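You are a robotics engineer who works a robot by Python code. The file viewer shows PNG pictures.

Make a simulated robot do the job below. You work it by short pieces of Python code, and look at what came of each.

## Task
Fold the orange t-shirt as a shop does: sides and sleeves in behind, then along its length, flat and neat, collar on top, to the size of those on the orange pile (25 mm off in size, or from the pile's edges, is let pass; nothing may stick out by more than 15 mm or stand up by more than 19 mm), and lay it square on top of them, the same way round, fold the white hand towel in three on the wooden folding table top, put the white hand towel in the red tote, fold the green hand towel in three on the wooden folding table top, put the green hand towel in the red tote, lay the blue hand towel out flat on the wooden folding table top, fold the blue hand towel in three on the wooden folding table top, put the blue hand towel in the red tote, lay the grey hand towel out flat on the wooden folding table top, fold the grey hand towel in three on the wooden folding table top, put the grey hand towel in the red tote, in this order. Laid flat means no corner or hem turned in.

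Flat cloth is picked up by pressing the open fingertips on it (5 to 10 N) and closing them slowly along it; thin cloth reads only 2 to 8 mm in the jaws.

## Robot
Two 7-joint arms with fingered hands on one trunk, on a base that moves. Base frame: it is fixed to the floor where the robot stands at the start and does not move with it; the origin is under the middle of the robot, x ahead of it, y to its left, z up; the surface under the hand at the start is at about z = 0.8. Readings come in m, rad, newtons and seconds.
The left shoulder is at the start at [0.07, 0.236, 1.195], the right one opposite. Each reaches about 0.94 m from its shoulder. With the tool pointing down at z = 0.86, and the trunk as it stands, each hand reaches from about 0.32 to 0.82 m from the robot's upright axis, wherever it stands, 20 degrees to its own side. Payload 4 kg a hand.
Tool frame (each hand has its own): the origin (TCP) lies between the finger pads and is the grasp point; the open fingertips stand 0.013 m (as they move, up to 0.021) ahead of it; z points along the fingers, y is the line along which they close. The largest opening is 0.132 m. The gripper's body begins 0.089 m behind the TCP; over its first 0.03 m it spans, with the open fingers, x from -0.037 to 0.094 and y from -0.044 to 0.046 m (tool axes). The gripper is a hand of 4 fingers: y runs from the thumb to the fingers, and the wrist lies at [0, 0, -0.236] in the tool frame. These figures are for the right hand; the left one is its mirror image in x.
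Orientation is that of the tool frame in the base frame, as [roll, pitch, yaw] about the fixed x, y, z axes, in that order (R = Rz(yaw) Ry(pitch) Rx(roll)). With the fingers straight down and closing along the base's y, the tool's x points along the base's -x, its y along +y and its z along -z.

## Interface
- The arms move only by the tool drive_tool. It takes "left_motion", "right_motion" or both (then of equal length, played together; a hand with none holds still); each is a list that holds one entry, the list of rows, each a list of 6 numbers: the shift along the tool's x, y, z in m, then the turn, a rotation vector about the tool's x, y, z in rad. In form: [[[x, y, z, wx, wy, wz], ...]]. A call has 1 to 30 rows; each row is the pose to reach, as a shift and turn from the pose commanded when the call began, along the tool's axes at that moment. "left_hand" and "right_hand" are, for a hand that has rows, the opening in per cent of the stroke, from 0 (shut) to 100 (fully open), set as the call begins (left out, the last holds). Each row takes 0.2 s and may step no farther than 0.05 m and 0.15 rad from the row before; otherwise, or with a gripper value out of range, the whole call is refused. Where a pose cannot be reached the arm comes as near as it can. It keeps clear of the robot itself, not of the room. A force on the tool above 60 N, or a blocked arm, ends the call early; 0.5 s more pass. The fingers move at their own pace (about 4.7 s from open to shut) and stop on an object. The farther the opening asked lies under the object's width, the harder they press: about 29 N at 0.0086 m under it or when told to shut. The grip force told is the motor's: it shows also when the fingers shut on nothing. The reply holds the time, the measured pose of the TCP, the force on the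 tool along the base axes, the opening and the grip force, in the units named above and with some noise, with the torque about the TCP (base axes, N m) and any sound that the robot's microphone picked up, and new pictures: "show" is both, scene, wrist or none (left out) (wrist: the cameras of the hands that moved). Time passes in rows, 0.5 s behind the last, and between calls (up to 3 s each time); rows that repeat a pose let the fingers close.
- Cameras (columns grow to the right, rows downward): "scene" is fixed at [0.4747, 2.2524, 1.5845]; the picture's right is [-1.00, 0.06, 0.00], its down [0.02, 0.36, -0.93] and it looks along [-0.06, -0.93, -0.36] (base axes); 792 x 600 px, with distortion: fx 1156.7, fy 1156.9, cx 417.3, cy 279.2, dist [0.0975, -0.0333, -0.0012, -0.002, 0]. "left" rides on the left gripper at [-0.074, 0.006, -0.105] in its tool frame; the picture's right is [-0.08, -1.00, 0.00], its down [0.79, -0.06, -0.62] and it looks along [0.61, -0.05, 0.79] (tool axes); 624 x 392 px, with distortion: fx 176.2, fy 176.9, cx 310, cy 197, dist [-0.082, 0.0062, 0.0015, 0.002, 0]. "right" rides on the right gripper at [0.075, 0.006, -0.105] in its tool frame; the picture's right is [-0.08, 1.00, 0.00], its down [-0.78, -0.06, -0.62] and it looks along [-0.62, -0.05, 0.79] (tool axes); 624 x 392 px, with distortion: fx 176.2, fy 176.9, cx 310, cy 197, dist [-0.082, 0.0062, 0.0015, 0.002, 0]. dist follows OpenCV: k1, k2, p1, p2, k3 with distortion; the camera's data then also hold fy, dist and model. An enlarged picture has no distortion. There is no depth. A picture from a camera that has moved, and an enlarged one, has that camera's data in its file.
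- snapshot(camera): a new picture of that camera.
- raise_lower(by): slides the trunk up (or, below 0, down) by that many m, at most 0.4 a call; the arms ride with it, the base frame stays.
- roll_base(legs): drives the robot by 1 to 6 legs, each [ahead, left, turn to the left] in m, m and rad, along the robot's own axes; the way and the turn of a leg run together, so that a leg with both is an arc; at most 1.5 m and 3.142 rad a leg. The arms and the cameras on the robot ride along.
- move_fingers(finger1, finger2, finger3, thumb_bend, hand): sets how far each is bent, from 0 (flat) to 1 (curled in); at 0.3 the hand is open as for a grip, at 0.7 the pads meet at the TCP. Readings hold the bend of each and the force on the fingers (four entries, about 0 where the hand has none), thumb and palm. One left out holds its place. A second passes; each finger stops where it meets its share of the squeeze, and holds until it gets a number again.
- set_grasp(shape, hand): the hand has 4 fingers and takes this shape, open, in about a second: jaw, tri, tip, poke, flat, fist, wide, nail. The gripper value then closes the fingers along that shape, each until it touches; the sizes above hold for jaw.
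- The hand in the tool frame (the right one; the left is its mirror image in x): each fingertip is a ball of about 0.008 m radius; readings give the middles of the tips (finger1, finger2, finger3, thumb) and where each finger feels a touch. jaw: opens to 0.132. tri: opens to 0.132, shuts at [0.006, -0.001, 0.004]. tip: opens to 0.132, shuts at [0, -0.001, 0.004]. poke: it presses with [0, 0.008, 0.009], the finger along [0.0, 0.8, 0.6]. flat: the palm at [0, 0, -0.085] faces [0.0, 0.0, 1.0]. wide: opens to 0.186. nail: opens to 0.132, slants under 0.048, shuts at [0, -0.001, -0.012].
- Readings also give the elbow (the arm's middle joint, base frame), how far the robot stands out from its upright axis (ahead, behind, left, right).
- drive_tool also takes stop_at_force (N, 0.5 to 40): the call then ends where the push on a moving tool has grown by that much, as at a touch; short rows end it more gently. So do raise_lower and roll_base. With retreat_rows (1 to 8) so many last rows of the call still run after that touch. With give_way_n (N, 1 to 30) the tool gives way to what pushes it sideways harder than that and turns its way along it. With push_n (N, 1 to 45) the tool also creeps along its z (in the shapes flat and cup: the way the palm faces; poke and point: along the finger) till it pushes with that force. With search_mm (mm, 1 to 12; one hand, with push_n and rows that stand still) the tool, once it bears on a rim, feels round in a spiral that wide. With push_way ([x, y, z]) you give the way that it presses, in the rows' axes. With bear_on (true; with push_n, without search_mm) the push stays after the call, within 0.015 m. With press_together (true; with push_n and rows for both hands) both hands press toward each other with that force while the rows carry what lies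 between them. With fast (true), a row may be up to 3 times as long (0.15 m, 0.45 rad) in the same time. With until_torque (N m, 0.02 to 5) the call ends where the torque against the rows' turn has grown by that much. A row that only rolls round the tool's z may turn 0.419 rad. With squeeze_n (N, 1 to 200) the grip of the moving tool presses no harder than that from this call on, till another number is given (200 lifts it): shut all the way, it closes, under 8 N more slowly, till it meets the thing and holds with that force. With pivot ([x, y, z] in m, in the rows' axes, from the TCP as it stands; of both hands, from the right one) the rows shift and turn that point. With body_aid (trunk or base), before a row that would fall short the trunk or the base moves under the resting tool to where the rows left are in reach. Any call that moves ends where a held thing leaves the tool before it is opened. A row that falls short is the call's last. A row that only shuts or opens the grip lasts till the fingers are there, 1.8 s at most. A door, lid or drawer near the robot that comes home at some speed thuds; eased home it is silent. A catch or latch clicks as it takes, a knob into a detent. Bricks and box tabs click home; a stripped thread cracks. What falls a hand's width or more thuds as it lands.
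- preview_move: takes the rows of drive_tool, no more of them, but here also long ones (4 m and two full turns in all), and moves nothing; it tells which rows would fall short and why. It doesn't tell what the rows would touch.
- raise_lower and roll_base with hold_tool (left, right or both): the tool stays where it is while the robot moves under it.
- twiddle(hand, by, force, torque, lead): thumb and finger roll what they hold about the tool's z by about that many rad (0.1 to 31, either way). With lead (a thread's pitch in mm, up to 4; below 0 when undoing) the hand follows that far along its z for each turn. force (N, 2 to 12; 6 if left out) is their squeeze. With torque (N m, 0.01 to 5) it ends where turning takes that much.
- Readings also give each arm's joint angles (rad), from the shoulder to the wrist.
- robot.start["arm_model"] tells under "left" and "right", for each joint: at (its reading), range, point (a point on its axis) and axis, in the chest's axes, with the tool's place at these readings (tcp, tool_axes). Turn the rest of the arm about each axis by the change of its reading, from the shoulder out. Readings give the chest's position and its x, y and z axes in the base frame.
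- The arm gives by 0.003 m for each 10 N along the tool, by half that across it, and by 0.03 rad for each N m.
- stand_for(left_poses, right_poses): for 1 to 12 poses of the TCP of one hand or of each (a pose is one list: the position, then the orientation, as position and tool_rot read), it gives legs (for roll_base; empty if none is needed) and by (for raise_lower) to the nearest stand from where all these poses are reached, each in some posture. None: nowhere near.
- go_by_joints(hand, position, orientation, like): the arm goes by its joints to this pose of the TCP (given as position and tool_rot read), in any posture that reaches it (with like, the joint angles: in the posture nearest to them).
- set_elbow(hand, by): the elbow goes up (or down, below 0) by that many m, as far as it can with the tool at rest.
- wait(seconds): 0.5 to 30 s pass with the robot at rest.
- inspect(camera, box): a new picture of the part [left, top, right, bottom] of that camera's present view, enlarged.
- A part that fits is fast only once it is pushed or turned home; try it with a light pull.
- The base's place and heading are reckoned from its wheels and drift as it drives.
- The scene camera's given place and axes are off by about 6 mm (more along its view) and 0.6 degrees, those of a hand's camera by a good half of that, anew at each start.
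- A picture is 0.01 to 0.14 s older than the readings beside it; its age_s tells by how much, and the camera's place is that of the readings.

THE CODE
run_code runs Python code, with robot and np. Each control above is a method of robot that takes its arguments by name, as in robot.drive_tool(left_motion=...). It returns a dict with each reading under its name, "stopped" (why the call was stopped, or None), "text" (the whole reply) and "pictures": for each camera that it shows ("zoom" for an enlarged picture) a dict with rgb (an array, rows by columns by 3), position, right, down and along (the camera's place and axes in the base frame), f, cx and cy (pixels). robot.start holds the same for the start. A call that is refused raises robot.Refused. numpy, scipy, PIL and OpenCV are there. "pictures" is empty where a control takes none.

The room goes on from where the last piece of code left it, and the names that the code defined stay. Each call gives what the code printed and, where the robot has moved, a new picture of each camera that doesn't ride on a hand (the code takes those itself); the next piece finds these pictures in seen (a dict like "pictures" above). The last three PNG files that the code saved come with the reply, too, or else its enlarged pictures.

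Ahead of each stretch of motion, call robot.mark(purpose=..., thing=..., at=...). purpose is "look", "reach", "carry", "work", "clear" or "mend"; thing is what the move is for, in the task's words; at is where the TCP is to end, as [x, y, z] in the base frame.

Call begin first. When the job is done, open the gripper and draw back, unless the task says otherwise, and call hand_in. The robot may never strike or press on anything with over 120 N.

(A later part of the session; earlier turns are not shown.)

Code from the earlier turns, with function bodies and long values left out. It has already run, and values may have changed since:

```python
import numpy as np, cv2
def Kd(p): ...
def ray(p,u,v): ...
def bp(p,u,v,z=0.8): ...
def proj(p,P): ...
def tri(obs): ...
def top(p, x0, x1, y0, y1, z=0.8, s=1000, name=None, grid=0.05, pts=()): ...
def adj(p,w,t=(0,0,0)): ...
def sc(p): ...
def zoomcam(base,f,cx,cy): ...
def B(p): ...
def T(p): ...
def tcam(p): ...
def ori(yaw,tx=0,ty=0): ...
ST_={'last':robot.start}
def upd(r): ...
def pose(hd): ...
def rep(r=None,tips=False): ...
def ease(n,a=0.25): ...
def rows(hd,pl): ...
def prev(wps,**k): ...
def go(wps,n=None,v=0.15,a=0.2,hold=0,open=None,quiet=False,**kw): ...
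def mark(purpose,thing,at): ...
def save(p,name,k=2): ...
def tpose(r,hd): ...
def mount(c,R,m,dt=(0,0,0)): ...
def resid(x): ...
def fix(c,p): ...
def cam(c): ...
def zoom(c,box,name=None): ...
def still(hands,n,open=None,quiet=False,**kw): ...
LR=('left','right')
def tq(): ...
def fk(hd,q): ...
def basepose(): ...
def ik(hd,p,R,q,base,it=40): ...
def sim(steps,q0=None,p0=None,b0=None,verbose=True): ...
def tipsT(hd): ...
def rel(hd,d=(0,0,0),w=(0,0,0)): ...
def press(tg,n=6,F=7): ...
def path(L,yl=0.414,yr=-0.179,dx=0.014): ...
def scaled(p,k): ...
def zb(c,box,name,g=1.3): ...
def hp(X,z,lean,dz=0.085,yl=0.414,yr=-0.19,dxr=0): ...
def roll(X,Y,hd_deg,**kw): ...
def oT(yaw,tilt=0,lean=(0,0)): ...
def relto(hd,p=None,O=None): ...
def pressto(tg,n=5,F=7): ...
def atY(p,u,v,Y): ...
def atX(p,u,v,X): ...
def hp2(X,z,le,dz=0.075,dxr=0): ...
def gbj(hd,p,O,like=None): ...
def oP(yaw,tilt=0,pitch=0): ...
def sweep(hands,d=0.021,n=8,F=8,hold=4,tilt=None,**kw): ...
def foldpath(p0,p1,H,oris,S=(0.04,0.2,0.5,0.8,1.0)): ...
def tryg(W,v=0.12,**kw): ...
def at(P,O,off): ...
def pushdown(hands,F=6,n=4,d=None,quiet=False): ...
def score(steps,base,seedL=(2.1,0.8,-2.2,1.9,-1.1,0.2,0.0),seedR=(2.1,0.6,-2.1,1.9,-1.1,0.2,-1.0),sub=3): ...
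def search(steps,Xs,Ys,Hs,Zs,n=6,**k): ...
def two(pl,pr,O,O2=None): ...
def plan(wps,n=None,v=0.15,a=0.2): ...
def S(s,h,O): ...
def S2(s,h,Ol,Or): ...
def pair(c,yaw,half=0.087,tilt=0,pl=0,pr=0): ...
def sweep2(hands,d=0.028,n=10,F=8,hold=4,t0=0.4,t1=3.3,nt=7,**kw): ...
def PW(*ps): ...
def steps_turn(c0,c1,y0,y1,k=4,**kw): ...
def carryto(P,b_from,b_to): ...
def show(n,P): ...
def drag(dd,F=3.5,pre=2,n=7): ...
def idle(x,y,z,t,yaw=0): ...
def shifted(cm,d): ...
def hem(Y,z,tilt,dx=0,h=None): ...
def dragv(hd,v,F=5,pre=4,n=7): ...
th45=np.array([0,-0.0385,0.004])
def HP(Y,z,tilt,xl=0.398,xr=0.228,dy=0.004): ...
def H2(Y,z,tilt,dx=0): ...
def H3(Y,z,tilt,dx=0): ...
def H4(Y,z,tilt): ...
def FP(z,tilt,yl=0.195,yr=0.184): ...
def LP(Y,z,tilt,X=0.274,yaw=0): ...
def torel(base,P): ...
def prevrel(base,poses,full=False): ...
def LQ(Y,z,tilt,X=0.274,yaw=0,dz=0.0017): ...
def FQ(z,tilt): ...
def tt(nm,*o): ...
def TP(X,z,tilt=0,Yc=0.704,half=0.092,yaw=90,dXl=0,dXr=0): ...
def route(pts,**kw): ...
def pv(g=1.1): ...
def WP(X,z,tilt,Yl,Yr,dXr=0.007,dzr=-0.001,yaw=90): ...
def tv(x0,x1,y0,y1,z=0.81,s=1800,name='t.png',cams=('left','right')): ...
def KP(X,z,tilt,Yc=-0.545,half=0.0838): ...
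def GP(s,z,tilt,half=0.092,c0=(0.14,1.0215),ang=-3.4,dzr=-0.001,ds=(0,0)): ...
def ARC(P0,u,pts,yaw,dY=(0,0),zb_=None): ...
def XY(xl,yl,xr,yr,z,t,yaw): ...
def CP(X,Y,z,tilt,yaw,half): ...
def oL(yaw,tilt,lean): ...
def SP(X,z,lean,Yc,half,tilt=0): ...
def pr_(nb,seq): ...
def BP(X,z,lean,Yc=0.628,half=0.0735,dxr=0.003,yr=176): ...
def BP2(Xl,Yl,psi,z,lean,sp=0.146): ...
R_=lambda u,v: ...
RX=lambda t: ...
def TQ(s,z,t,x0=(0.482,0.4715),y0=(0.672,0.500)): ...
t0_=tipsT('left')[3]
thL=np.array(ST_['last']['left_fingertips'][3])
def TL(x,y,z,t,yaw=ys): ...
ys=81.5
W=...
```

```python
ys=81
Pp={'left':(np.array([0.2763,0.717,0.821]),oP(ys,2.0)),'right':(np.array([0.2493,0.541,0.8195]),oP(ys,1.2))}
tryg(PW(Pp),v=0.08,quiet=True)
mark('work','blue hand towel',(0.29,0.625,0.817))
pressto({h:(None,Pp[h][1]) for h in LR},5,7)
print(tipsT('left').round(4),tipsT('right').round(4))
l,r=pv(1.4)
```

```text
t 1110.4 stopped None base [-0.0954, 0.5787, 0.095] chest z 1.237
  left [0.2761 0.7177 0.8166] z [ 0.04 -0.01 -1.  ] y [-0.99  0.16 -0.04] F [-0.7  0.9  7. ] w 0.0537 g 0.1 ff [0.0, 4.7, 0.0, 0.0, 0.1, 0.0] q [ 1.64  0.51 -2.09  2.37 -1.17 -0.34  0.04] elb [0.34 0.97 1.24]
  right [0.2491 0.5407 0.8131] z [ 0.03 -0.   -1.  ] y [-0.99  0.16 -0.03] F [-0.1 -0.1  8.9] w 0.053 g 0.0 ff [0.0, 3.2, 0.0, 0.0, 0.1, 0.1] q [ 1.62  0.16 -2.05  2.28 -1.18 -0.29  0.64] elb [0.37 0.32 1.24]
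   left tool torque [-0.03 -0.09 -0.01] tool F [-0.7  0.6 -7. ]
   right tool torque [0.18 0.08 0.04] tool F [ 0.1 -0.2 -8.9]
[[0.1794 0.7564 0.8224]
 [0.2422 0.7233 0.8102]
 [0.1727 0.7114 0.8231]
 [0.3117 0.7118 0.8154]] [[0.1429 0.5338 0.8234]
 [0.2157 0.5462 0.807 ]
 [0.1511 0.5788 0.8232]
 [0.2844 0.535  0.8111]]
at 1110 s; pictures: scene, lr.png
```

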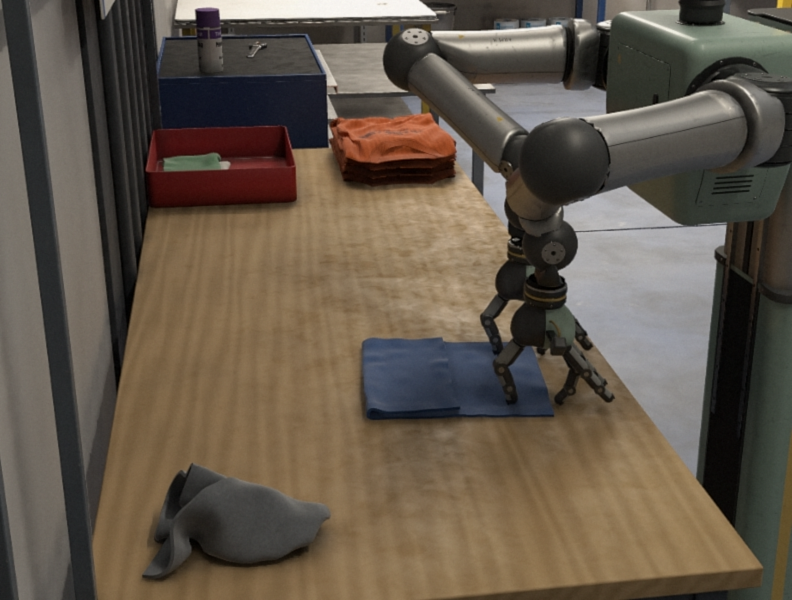

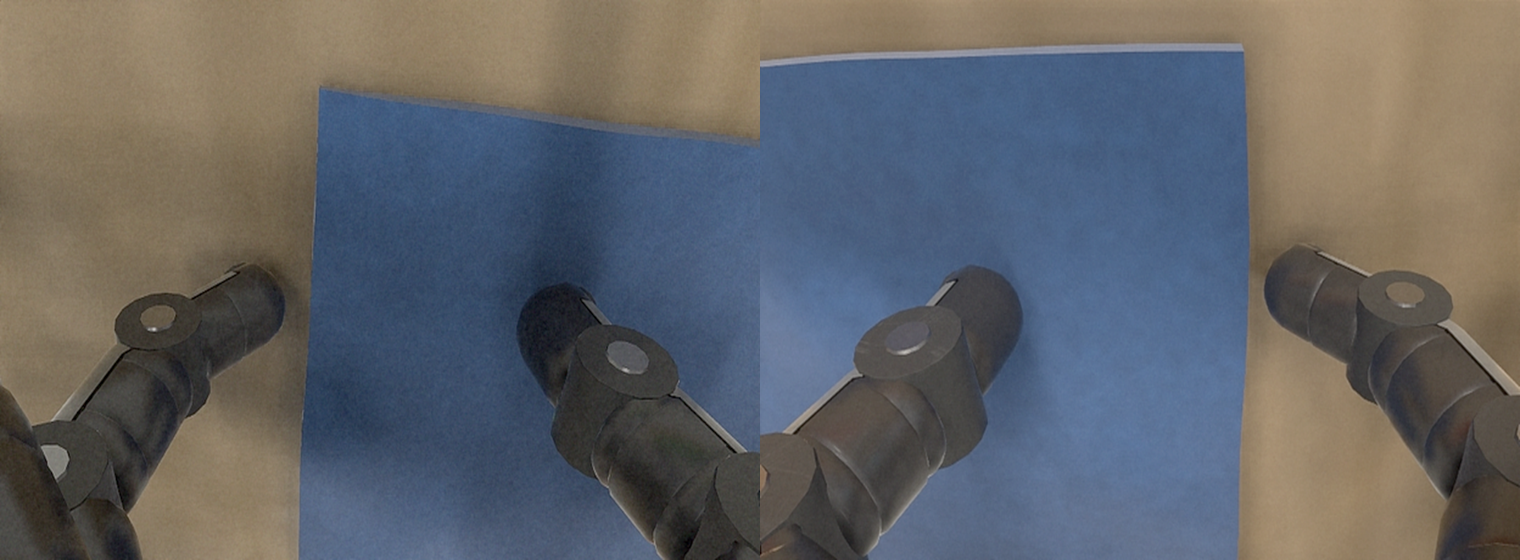

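```python
sweep2(LR,d=0.027,n=10,F=6.5,hold=4,t0={'left':0.2,'right':0.4},t1={'left':2.2,'right':2.6})
l,r=pv(1.4)
```

```text
t 1113.7 stopped None base [-0.0954, 0.5787, 0.095] chest z 1.2369
  left [0.3026 0.7134 0.8183] z [ 0.08 -0.01 -1.  ] y [-0.98  0.16 -0.08] F [-2.4 -0.3  6.9] w 0.0 g 19.3 ff [0.1, 1.6, 0.1, 0.1, 0.0, 0.1] q [ 1.64  0.51 -2.08  2.32 -1.17 -0.35 -0.  ] elb [0.34 0.97 1.24]
    tips [[-0.0232, 0.1005, -0.0095], [-0.0002, 0.0117, 0.0068], [0.0232, 0.1008, -0.0098], [-0.0001, -0.0091, 0.0052]] [0.03, 0.67, 0.03, 0.7]
  right [0.2747 0.5368 0.8153] z [ 0.07 -0.01 -1.  ] y [-0.99  0.15 -0.07] F [-2.9  0.6  8.3] w 0.0022 g 9.9 ff [0.0, 4.9, 0.0, 0.0, 0.0, 0.1] q [ 1.64  0.18 -2.06  2.24 -1.18 -0.29  0.59] elb [0.37 0.31 1.25]
    tips [[0.0233, 0.1035, -0.0135], [0.0002, 0.0132, 0.0068], [-0.0225, 0.1024, -0.0132], [-0.0001, -0.0127, 0.0043]] [0.01, 0.66, 0.01, 0.69]
at 1114 s; pictures: scene, lr.png
```

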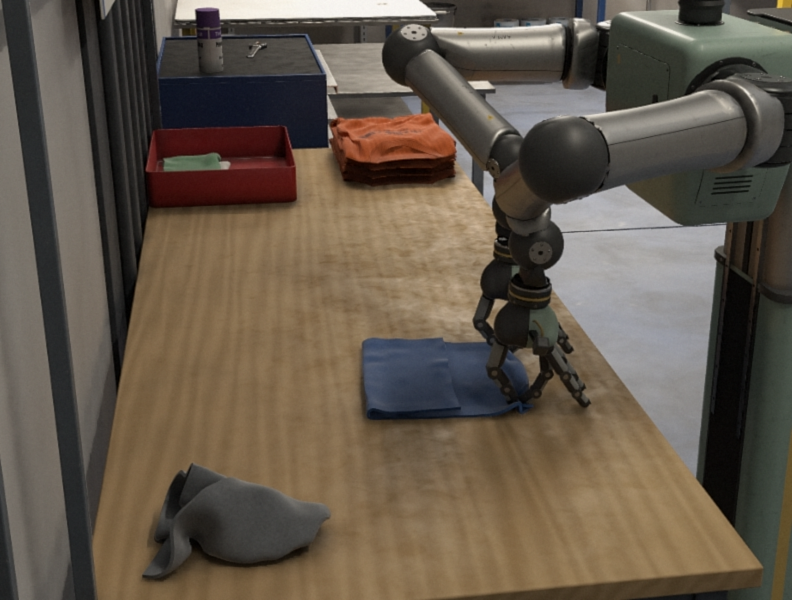

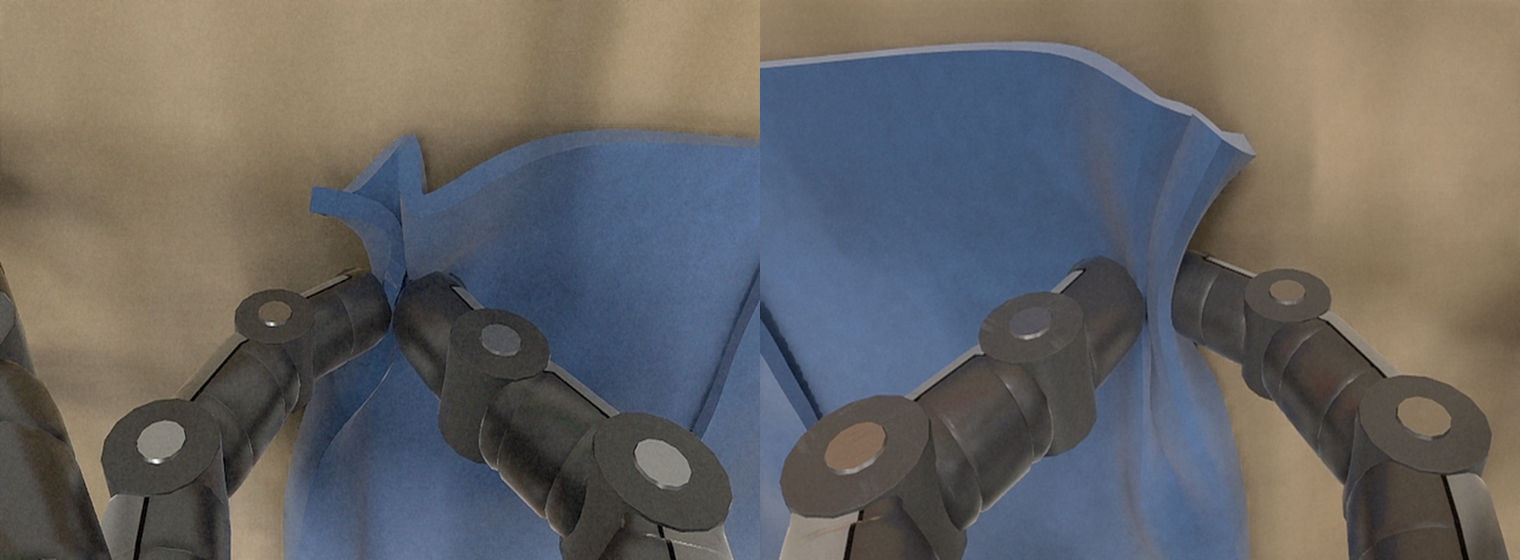

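```python
P0={h:pose(h)[0] for h in LR};u=(0.987,-0.160)
arc=ARC(P0,u,[(0.001,0.823,4),(0.013,0.850,2),(0.054,0.893,-4),(0.099,0.912,-12),(0.145,0.890,-20),(0.172,0.857,-22),(0.183,0.833,-20)],ys)
mark('work','blue hand towel',tuple(((arc[-1]['left'][0]+arc[-1]['right'][0])/2).round(3)))
r_=go(PW(arc[0]),n=2,hold=1)
if min(r_['left_grip_force'],r_['right_grip_force'])>16:
    tryg(PW(*arc[1:]),v=0.10)
a=zb('scene',[340,300,560,440],'s.png',1.4)
ps=tv(0.30,0.60,0.42,0.80,z=0.815,s=1800)
```

```text
t 1115.2 stopped None base [-0.0954, 0.5787, 0.095] chest z 1.2367
  left [0.3042 0.7131 0.821 ] z [ 0.07 -0.01 -1.  ] y [-0.99  0.15 -0.07] F [-0.7  0.2  1.7] w 0.0 g 29.1 ff [0.1, 0.0, 0.1, 0.1, 0.1, 0.0] q [ 1.65  0.52 -2.07  2.31 -1.18 -0.33  0.01] elb [0.34 0.97 1.25]
  right [0.2765 0.5356 0.8191] z [ 0.07 -0.01 -1.  ] y [-0.98  0.16 -0.08] F [-0.2  0.5 -0.3] w 0.0033 g 28.5 ff [0.1, 0.0, 0.0, 0.1, 0.0, 0.1] q [ 1.65  0.18 -2.05  2.26 -1.2  -0.29  0.61] elb [0.37 0.31 1.25]
t 1119.0 stopped None base [-0.0954, 0.5787, 0.095] chest z 1.2386
  left [0.4833 0.6838 0.8333] z [-0.34  0.05 -0.94] y [-0.93  0.15  0.34] F [-0.8  0.2  1.8] w 0.0 g 28.6 ff [0.1, 0.0, 0.0, 0.1, 0.0, 0.1] q [ 1.69  0.1  -2.21  1.19 -1.24  0.61 -0.69] elb [0.37 0.83 1.26]
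  right [0.4554 0.5074 0.8305] z [-0.34  0.05 -0.94] y [-0.93  0.15  0.34] F [-0.4  1.3  1. ] w 0.0029 g 29.2 ff [0.0, 0.1, 0.0, 0.0, 0.0, 0.1] q [ 1.67  0.21 -2.11  1.36 -1.18  0.53 -0.28] elb [0.37 0.3  1.26]
at 1119 s; pictures: scene, s.png, t.png
```

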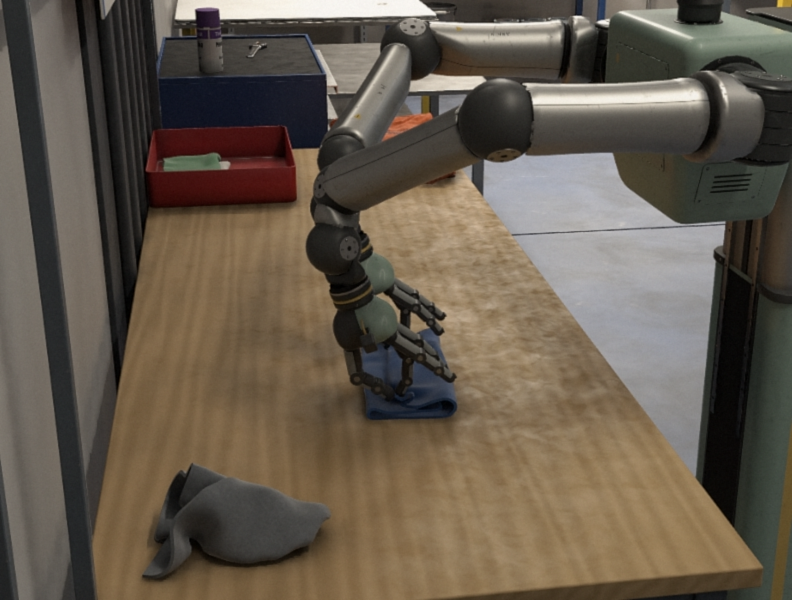

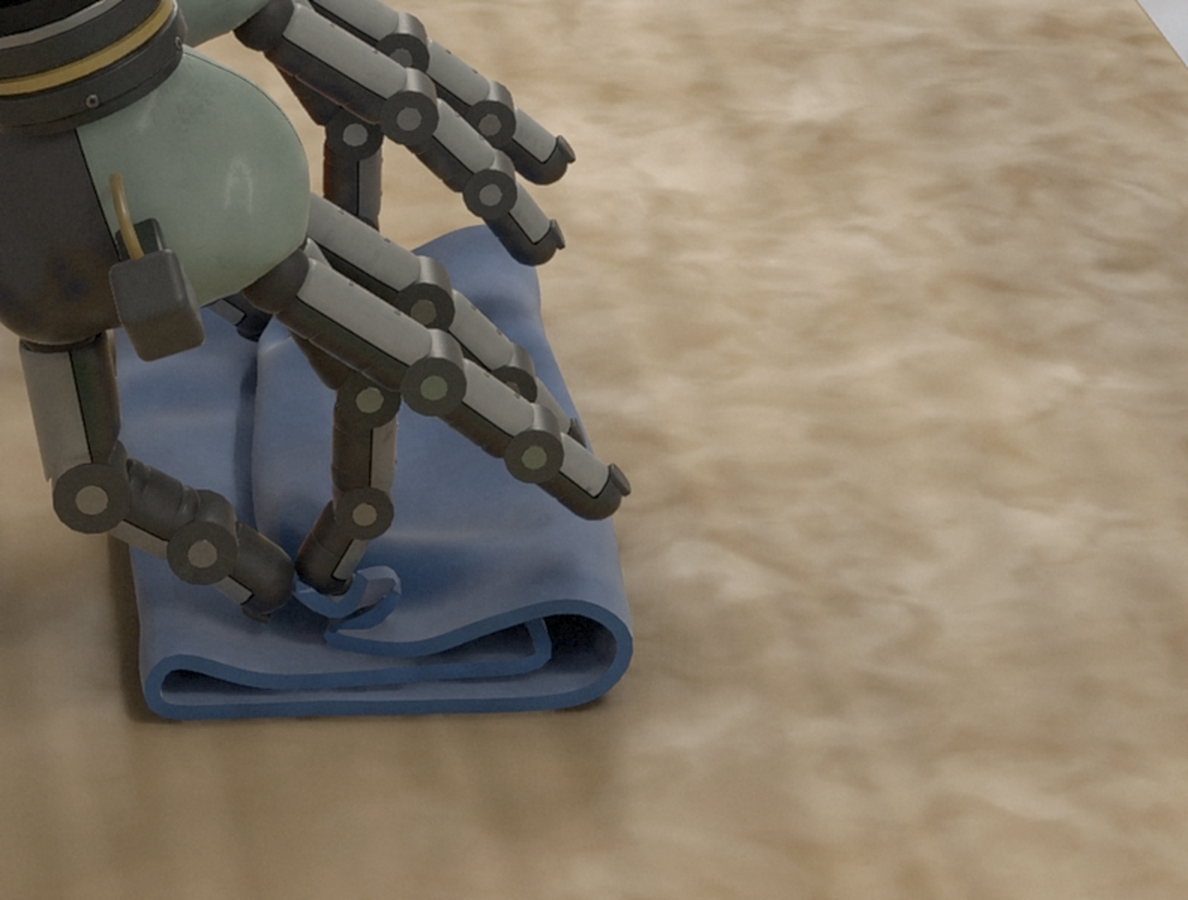

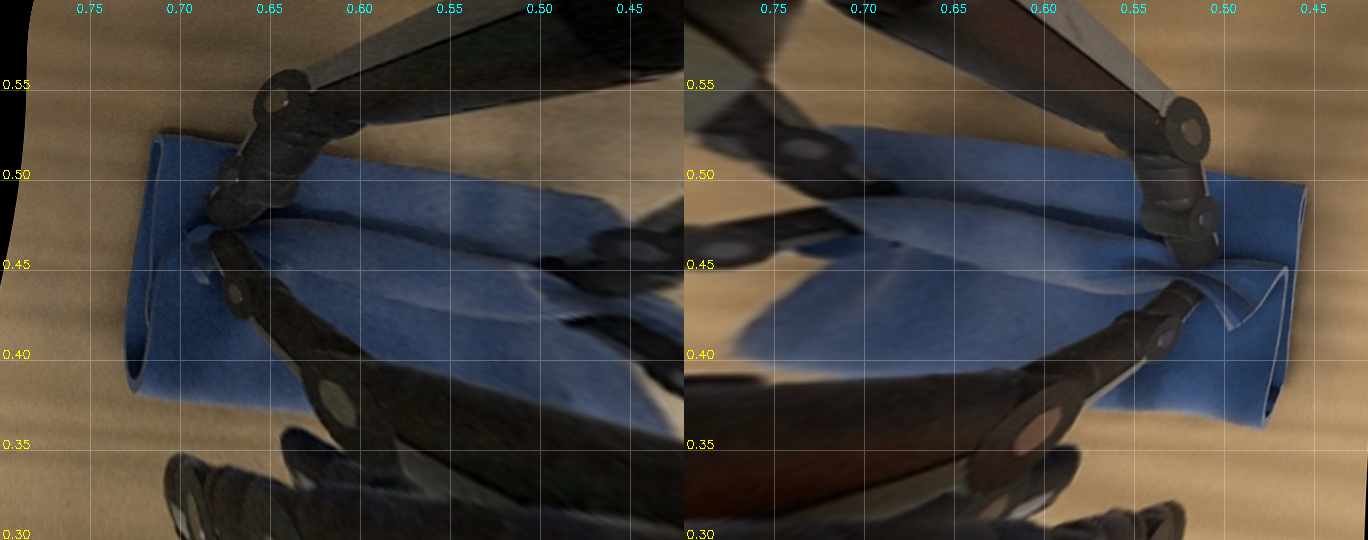

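```python
mark('clear','blue hand towel',(0.465,0.596,0.834))
rel_=ARC(P0,u,[(0.178,0.8335,-13),(0.177,0.834,-6)],ys)
go(PW(rel_[0]),n=2,quiet=True)
go(PW(rel_[1]),n=3,hold=2,open=45)
a=zb('scene',[340,310,500,430],'s.png',1.4)
ps=tv(0.33,0.58,0.42,0.78,z=0.818,s=1900)
print(tipsT('left').round(4),tipsT('right').round(4))
```

```text
t 1122.9 stopped None base [-0.0954, 0.5787, 0.095] chest z 1.2386
  left [0.4775 0.6849 0.8349] z [-0.1   0.01 -0.99] y [-0.98  0.16  0.1 ] F [-0.3  0.1  1.9] w 0.0592 g 0.1 ff [0.1, 0.0, 0.1, 0.0, 0.1, 0.1] q [ 1.73  0.29 -2.11  1.57 -1.12  0.24 -0.47] elb [0.36 0.9  1.28]
  right [0.4497 0.5073 0.8324] z [-0.1   0.01 -0.99] y [-0.98  0.16  0.1 ] F [-0.3  0.5  0.3] w 0.0598 g 0.1 ff [0.0, 0.0, 0.0, 0.0, 0.0, 0.0] q [ 1.71  0.3  -2.07  1.66 -1.12  0.19 -0.07] elb [0.37 0.27 1.27]
[[0.3847 0.723  0.8538]
 [0.4385 0.691  0.833 ]
 [0.3757 0.6786 0.856 ]
 [0.5156 0.6794 0.8275]] [[0.3506 0.4999 0.8507]
 [0.4124 0.5137 0.8314]
 [0.3553 0.5459 0.8536]
 [0.4881 0.5013 0.8249]]
at 1123 s; pictures: scene, s.png, t.png
```

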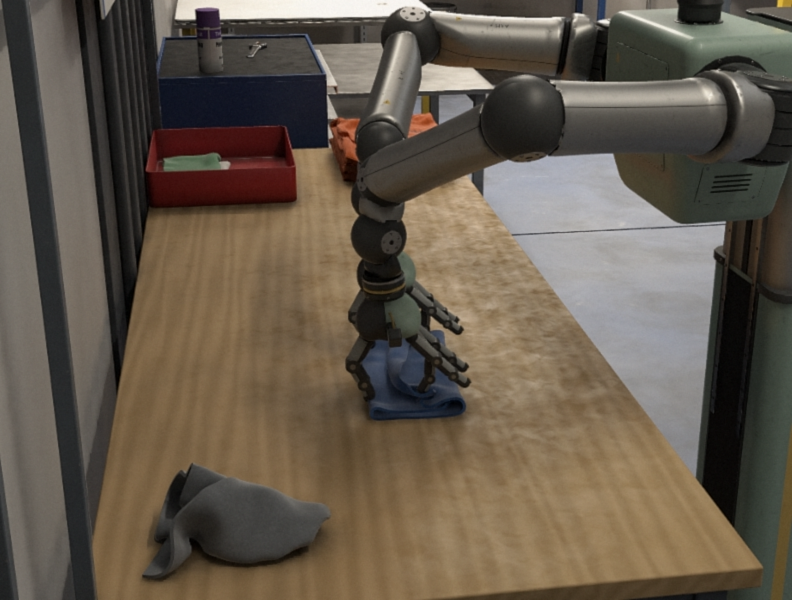

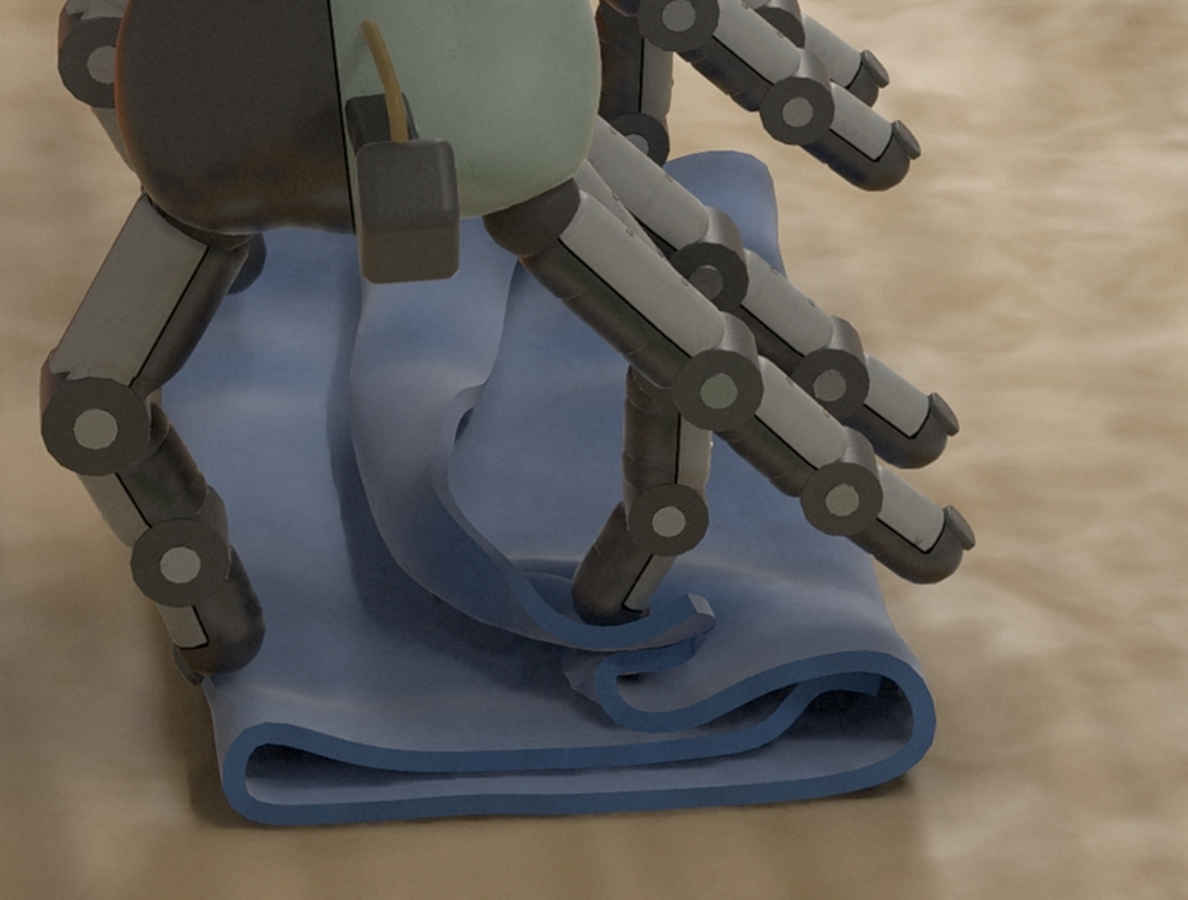

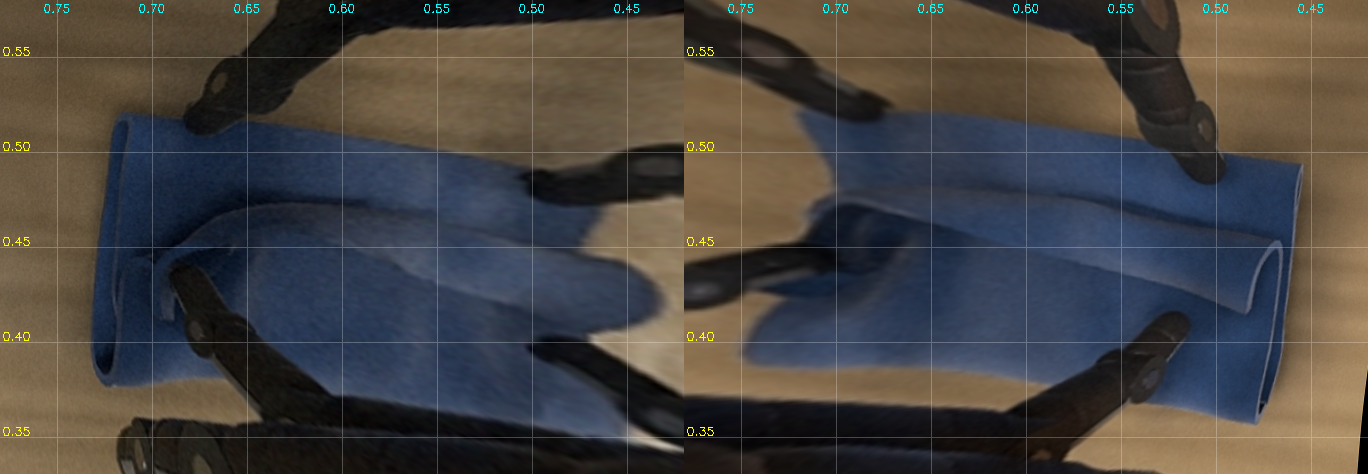

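```python
l=zb('left',[215,130,335,230],'l.png',1.7)
a=zb('scene',[395,368,455,418],'s.png',1.5)
```

```text
at 1123 s; pictures: l.png, s.png
```

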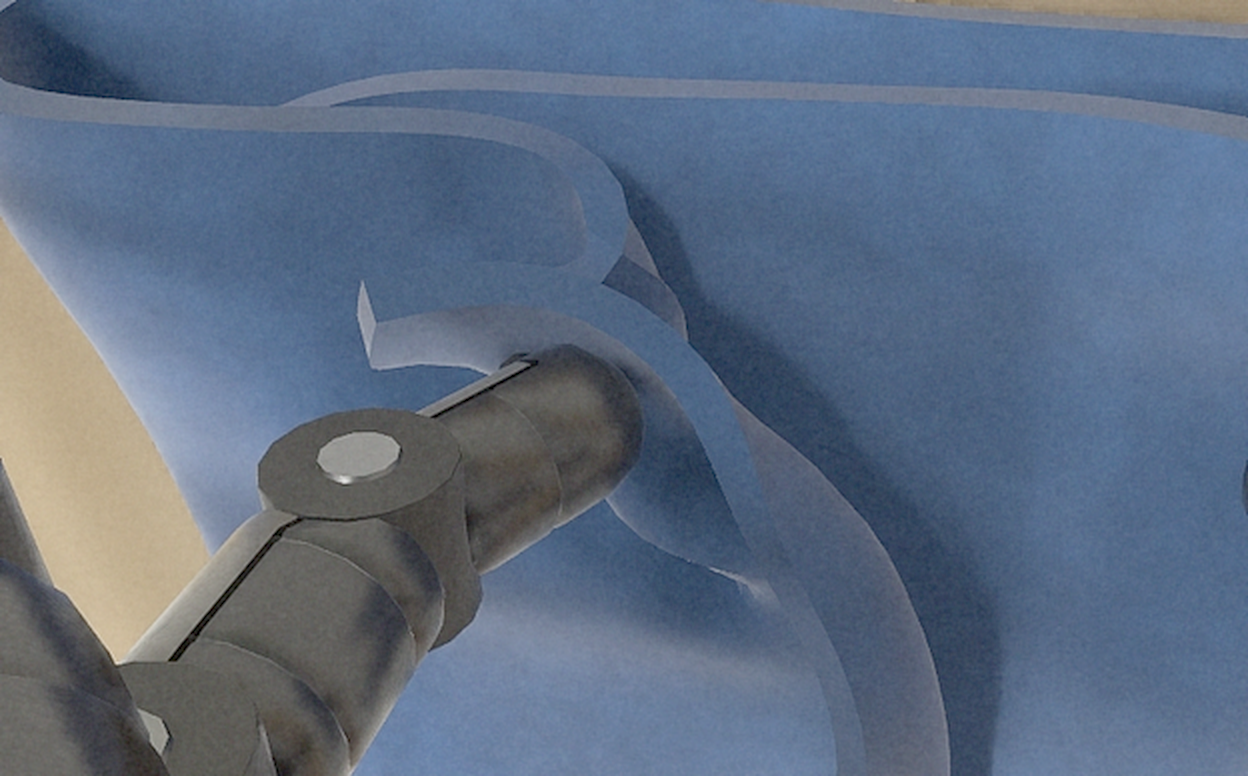

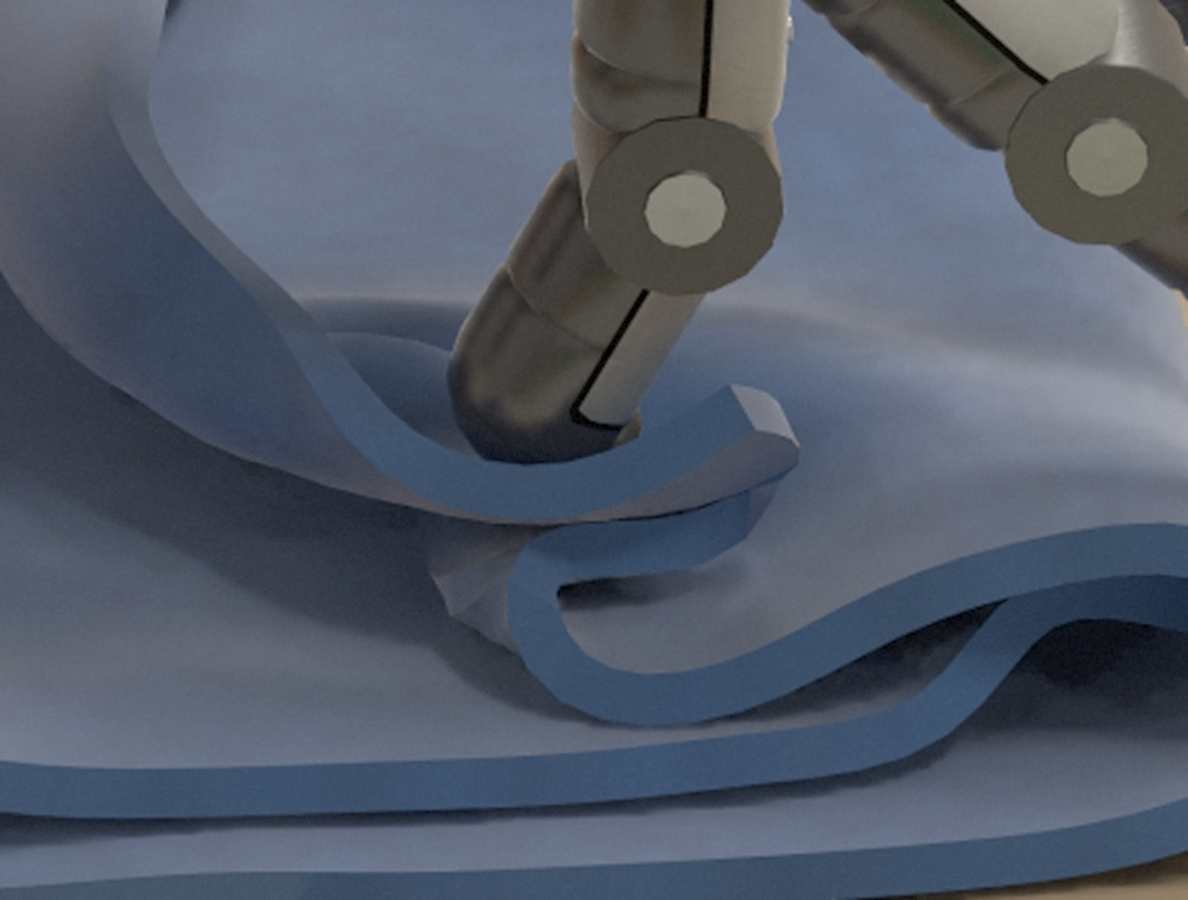

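```python
F0={h:tipsT(h)[1].copy() for h in LR};fo={h:np.array(ST_['last'][h+'_fingertips'][1]) for h in LR}
def FQ(s,dz,t): return {h:at(F0[h]+[u[0]*s,u[1]*s,dz],oP(ys,t),fo[h]) for h in LR}
mark('work','blue hand towel',(0.54,0.585,0.85))
tryg(PW(FQ(0.006,0.001,-1),FQ(0.025,0.0015,1.5),FQ(0.048,0.003,2)),v=0.06,a=0.3)
a=zb('scene',[340,310,500,430],'s.png',1.4)
ps=tv(0.33,0.58,0.42,0.78,z=0.818,s=1900)
```

```text
t 1124.8 stopped None base [-0.0954, 0.5787, 0.095] chest z 1.2386
  left [0.5243 0.6782 0.8426] z [ 0.03 -0.   -1.  ] y [-0.99  0.15 -0.03] F [-0.4  0.   1.7] w 0.0594 g 0.0 ff [0.0, 0.0, 0.0, 0.0, 0.0, 0.0] q [ 1.74  0.28 -2.1   1.52 -1.08  0.15 -0.48] elb [0.37 0.89 1.28]
  right [0.4966 0.5004 0.8407] z [ 0.04 -0.   -1.  ] y [-0.99  0.16 -0.04] F [-0.3  0.4  0.1] w 0.0598 g 0.1 ff [0.0, 0.0, 0.1, 0.1, 0.0, 0.0] q [ 1.73  0.3  -2.08  1.63 -1.1   0.09 -0.1 ] elb [0.36 0.27 1.28]
at 1125 s; pictures: scene, s.png, t.png
```

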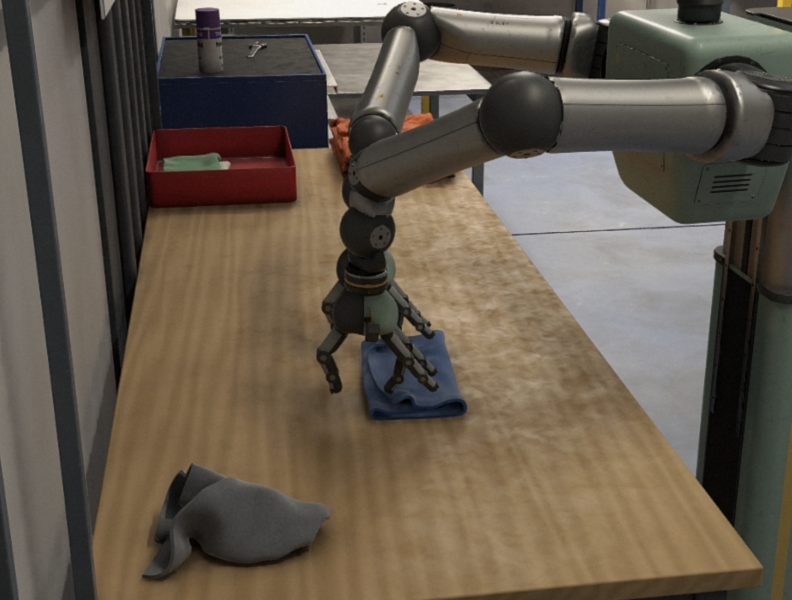

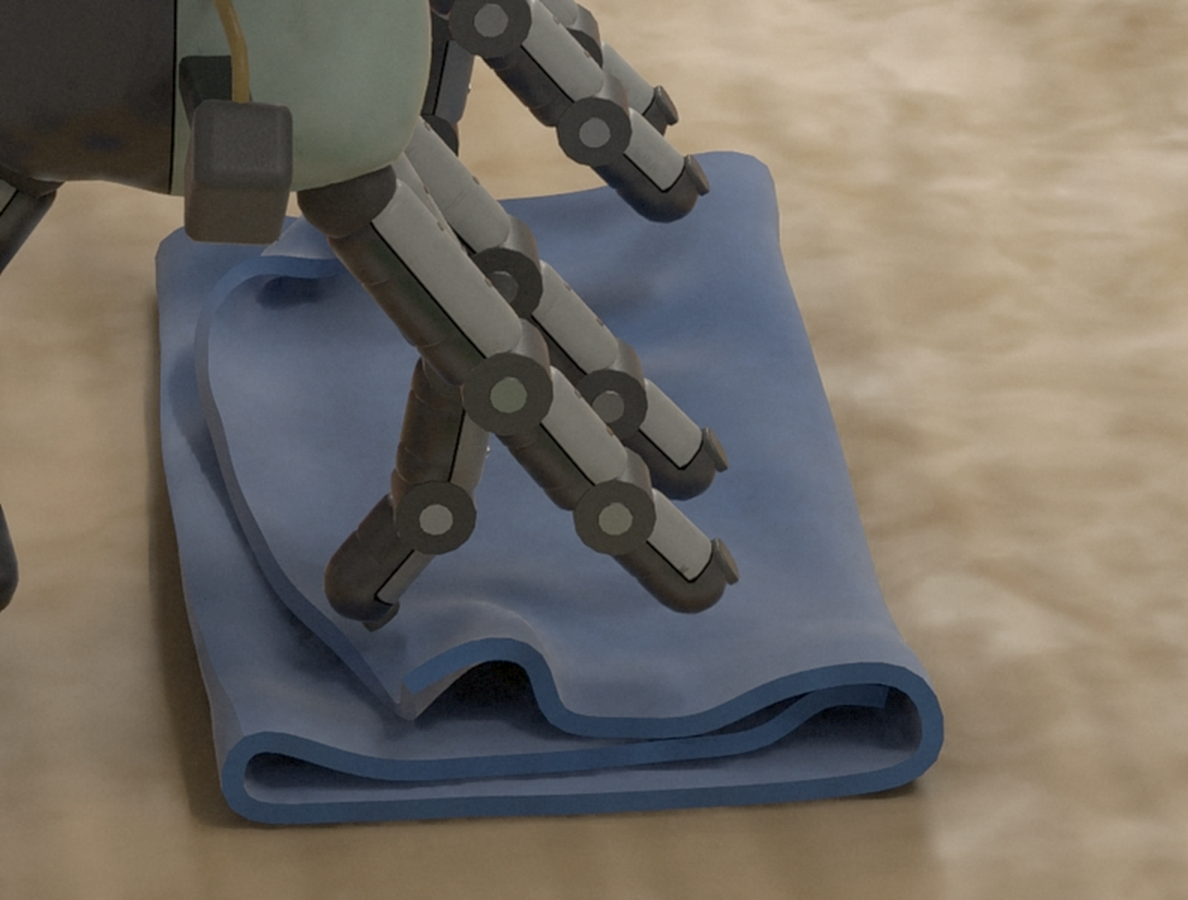

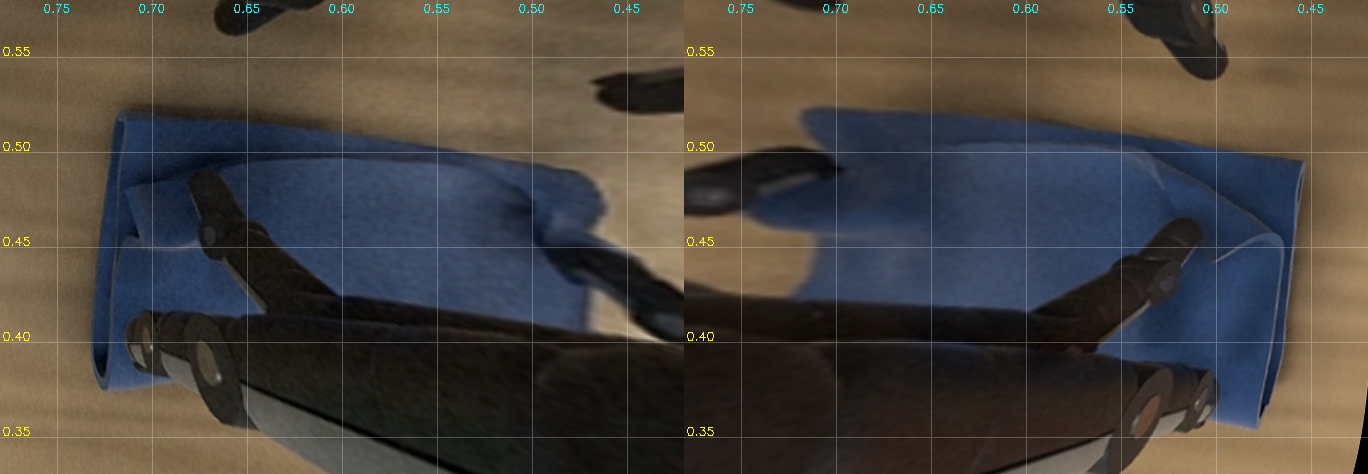

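```python
print(tipsT('left').round(4),tipsT('right').round(4))
def FF(l_,r_,t): return {'left':at(l_,oP(ys,t),fo['left']),'right':at(r_,oP(ys,t),fo['right'])}
tryg(PW(FF((0.483,0.699,0.8335),(0.467,0.499,0.8335),2),FF((0.494,0.703,0.8305),(0.480,0.486,0.833),2),FF((0.509,0.702,0.835),(0.494,0.475,0.836),1.5)),v=0.04,a=0.3)
a=zb('scene',[340,310,500,430],'s.png',1.4)
ps=tv(0.33,0.58,0.42,0.78,z=0.818,s=1900)
```

```text
[[0.4295 0.7158 0.8482]
 [0.4869 0.6836 0.8364]
 [0.4206 0.6713 0.8497]
 [0.5631 0.6729 0.8405]] [[0.3969 0.4929 0.8446]
 [0.4598 0.5067 0.8344]
 [0.4001 0.5392 0.8477]
 [0.5356 0.4944 0.8388]]
t 1126.9 stopped None base [-0.0954, 0.5787, 0.095] chest z 1.2386
  left [0.5469 0.6953 0.8422] z [ 0.02 -0.01 -1.  ] y [-0.99  0.16 -0.02] F [-0.6 -0.   1.3] w 0.0594 g 0.1 ff [0.0, 0.0, 0.0, 0.0, 0.1, 0.0] q [ 1.73  0.29 -2.12  1.42 -1.08  0.2  -0.58] elb [0.36 0.89 1.28]
  right [0.5306 0.4685 0.8421] z [ 0.03 -0.01 -1.  ] y [-0.99  0.16 -0.03] F [-0.1  0.4  0.3] w 0.0598 g 0.1 ff [0.1, 0.1, 0.1, 0.0, 0.0, 0.0] q [ 1.73  0.32 -2.1   1.5  -1.1   0.15 -0.23] elb [0.36 0.27 1.28]
at 1127 s; pictures: scene, s.png, t.png
```

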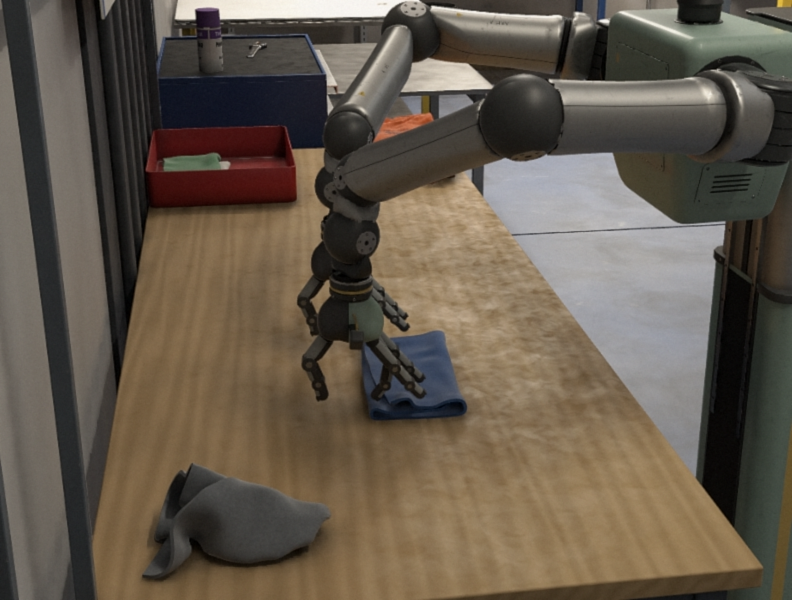

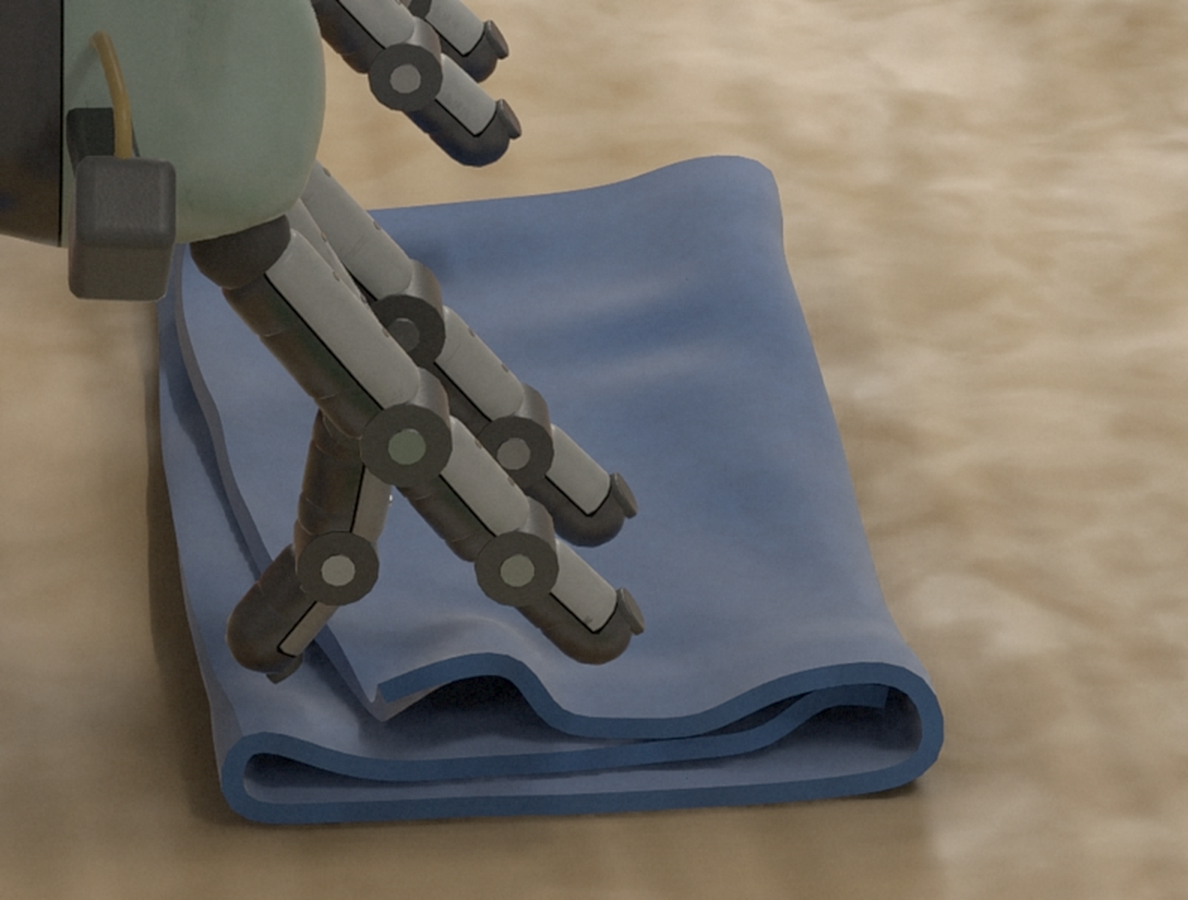

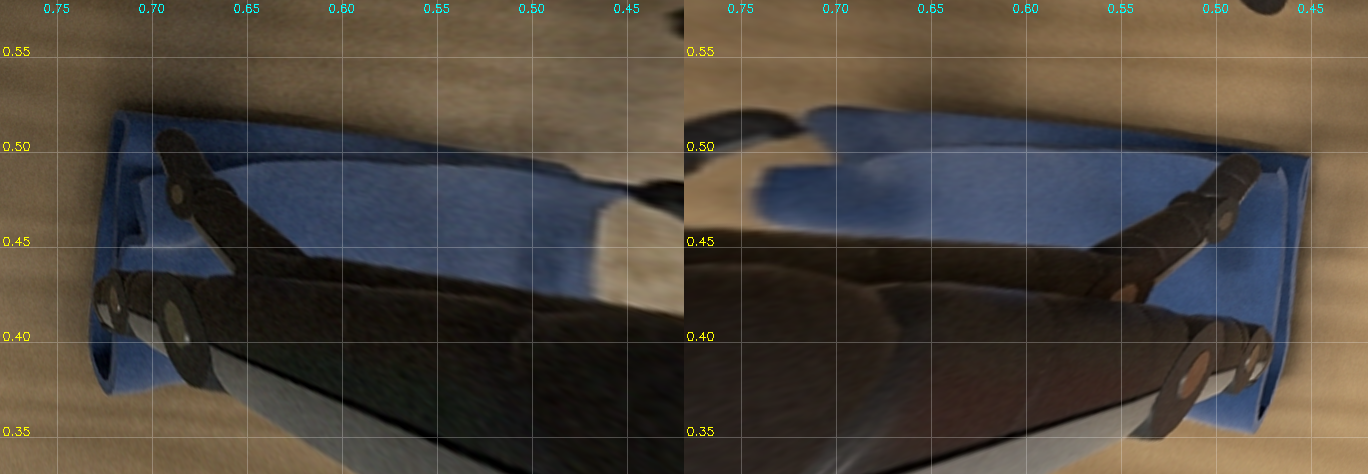

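```python
mark('clear','blue hand towel',(0.385,0.60,0.92))
ys=83.5
W={'left':[(pose('left')[0]+[0,0,0.035],oP(81,1)),(np.array([0.47,0.69,0.925]),oP(82,2)),(np.array([0.392,0.68,0.925]),oP(ys,4))],
   'right':[(pose('right')[0]+[0,0,0.035],oP(81,1)),(np.array([0.455,0.495,0.925]),oP(82,2)),(np.array([0.374,0.517,0.925]),oP(ys,4))]}
tryg(W,v=0.13,open=36)
a=zb('scene',[340,310,500,430],'s.png',1.4)
ps=tv(0.30,0.58,0.42,0.78,z=0.818,s=1900)
```

```text
t 1129.9 stopped None base [-0.0954, 0.5787, 0.095] chest z 1.2372
  left [0.3922 0.6801 0.9242] z [ 0.08 -0.01 -1.  ] y [-0.99  0.12 -0.08] F [-0.5 -0.3  1.2] w 0.0469 g 0.0 ff [0.0, 0.0, 0.0, 0.0, 0.0, 0.1] q [ 1.92  0.45 -1.97  2.14 -1.2   0.05 -0.04] elb [0.34 0.95 1.34]
  right [0.3743 0.5168 0.9253] z [ 0.06 -0.01 -1.  ] y [-0.99  0.12 -0.06] F [ 0.3  0.5 -0.1] w 0.0475 g 0.1 ff [0.1, 0.1, 0.1, 0.0, 0.1, 0.0] q [ 1.91  0.36 -1.94  2.14 -1.22  0.07  0.3 ] elb [0.35 0.25 1.34]
at 1130 s; pictures: scene, s.png, t.png
```

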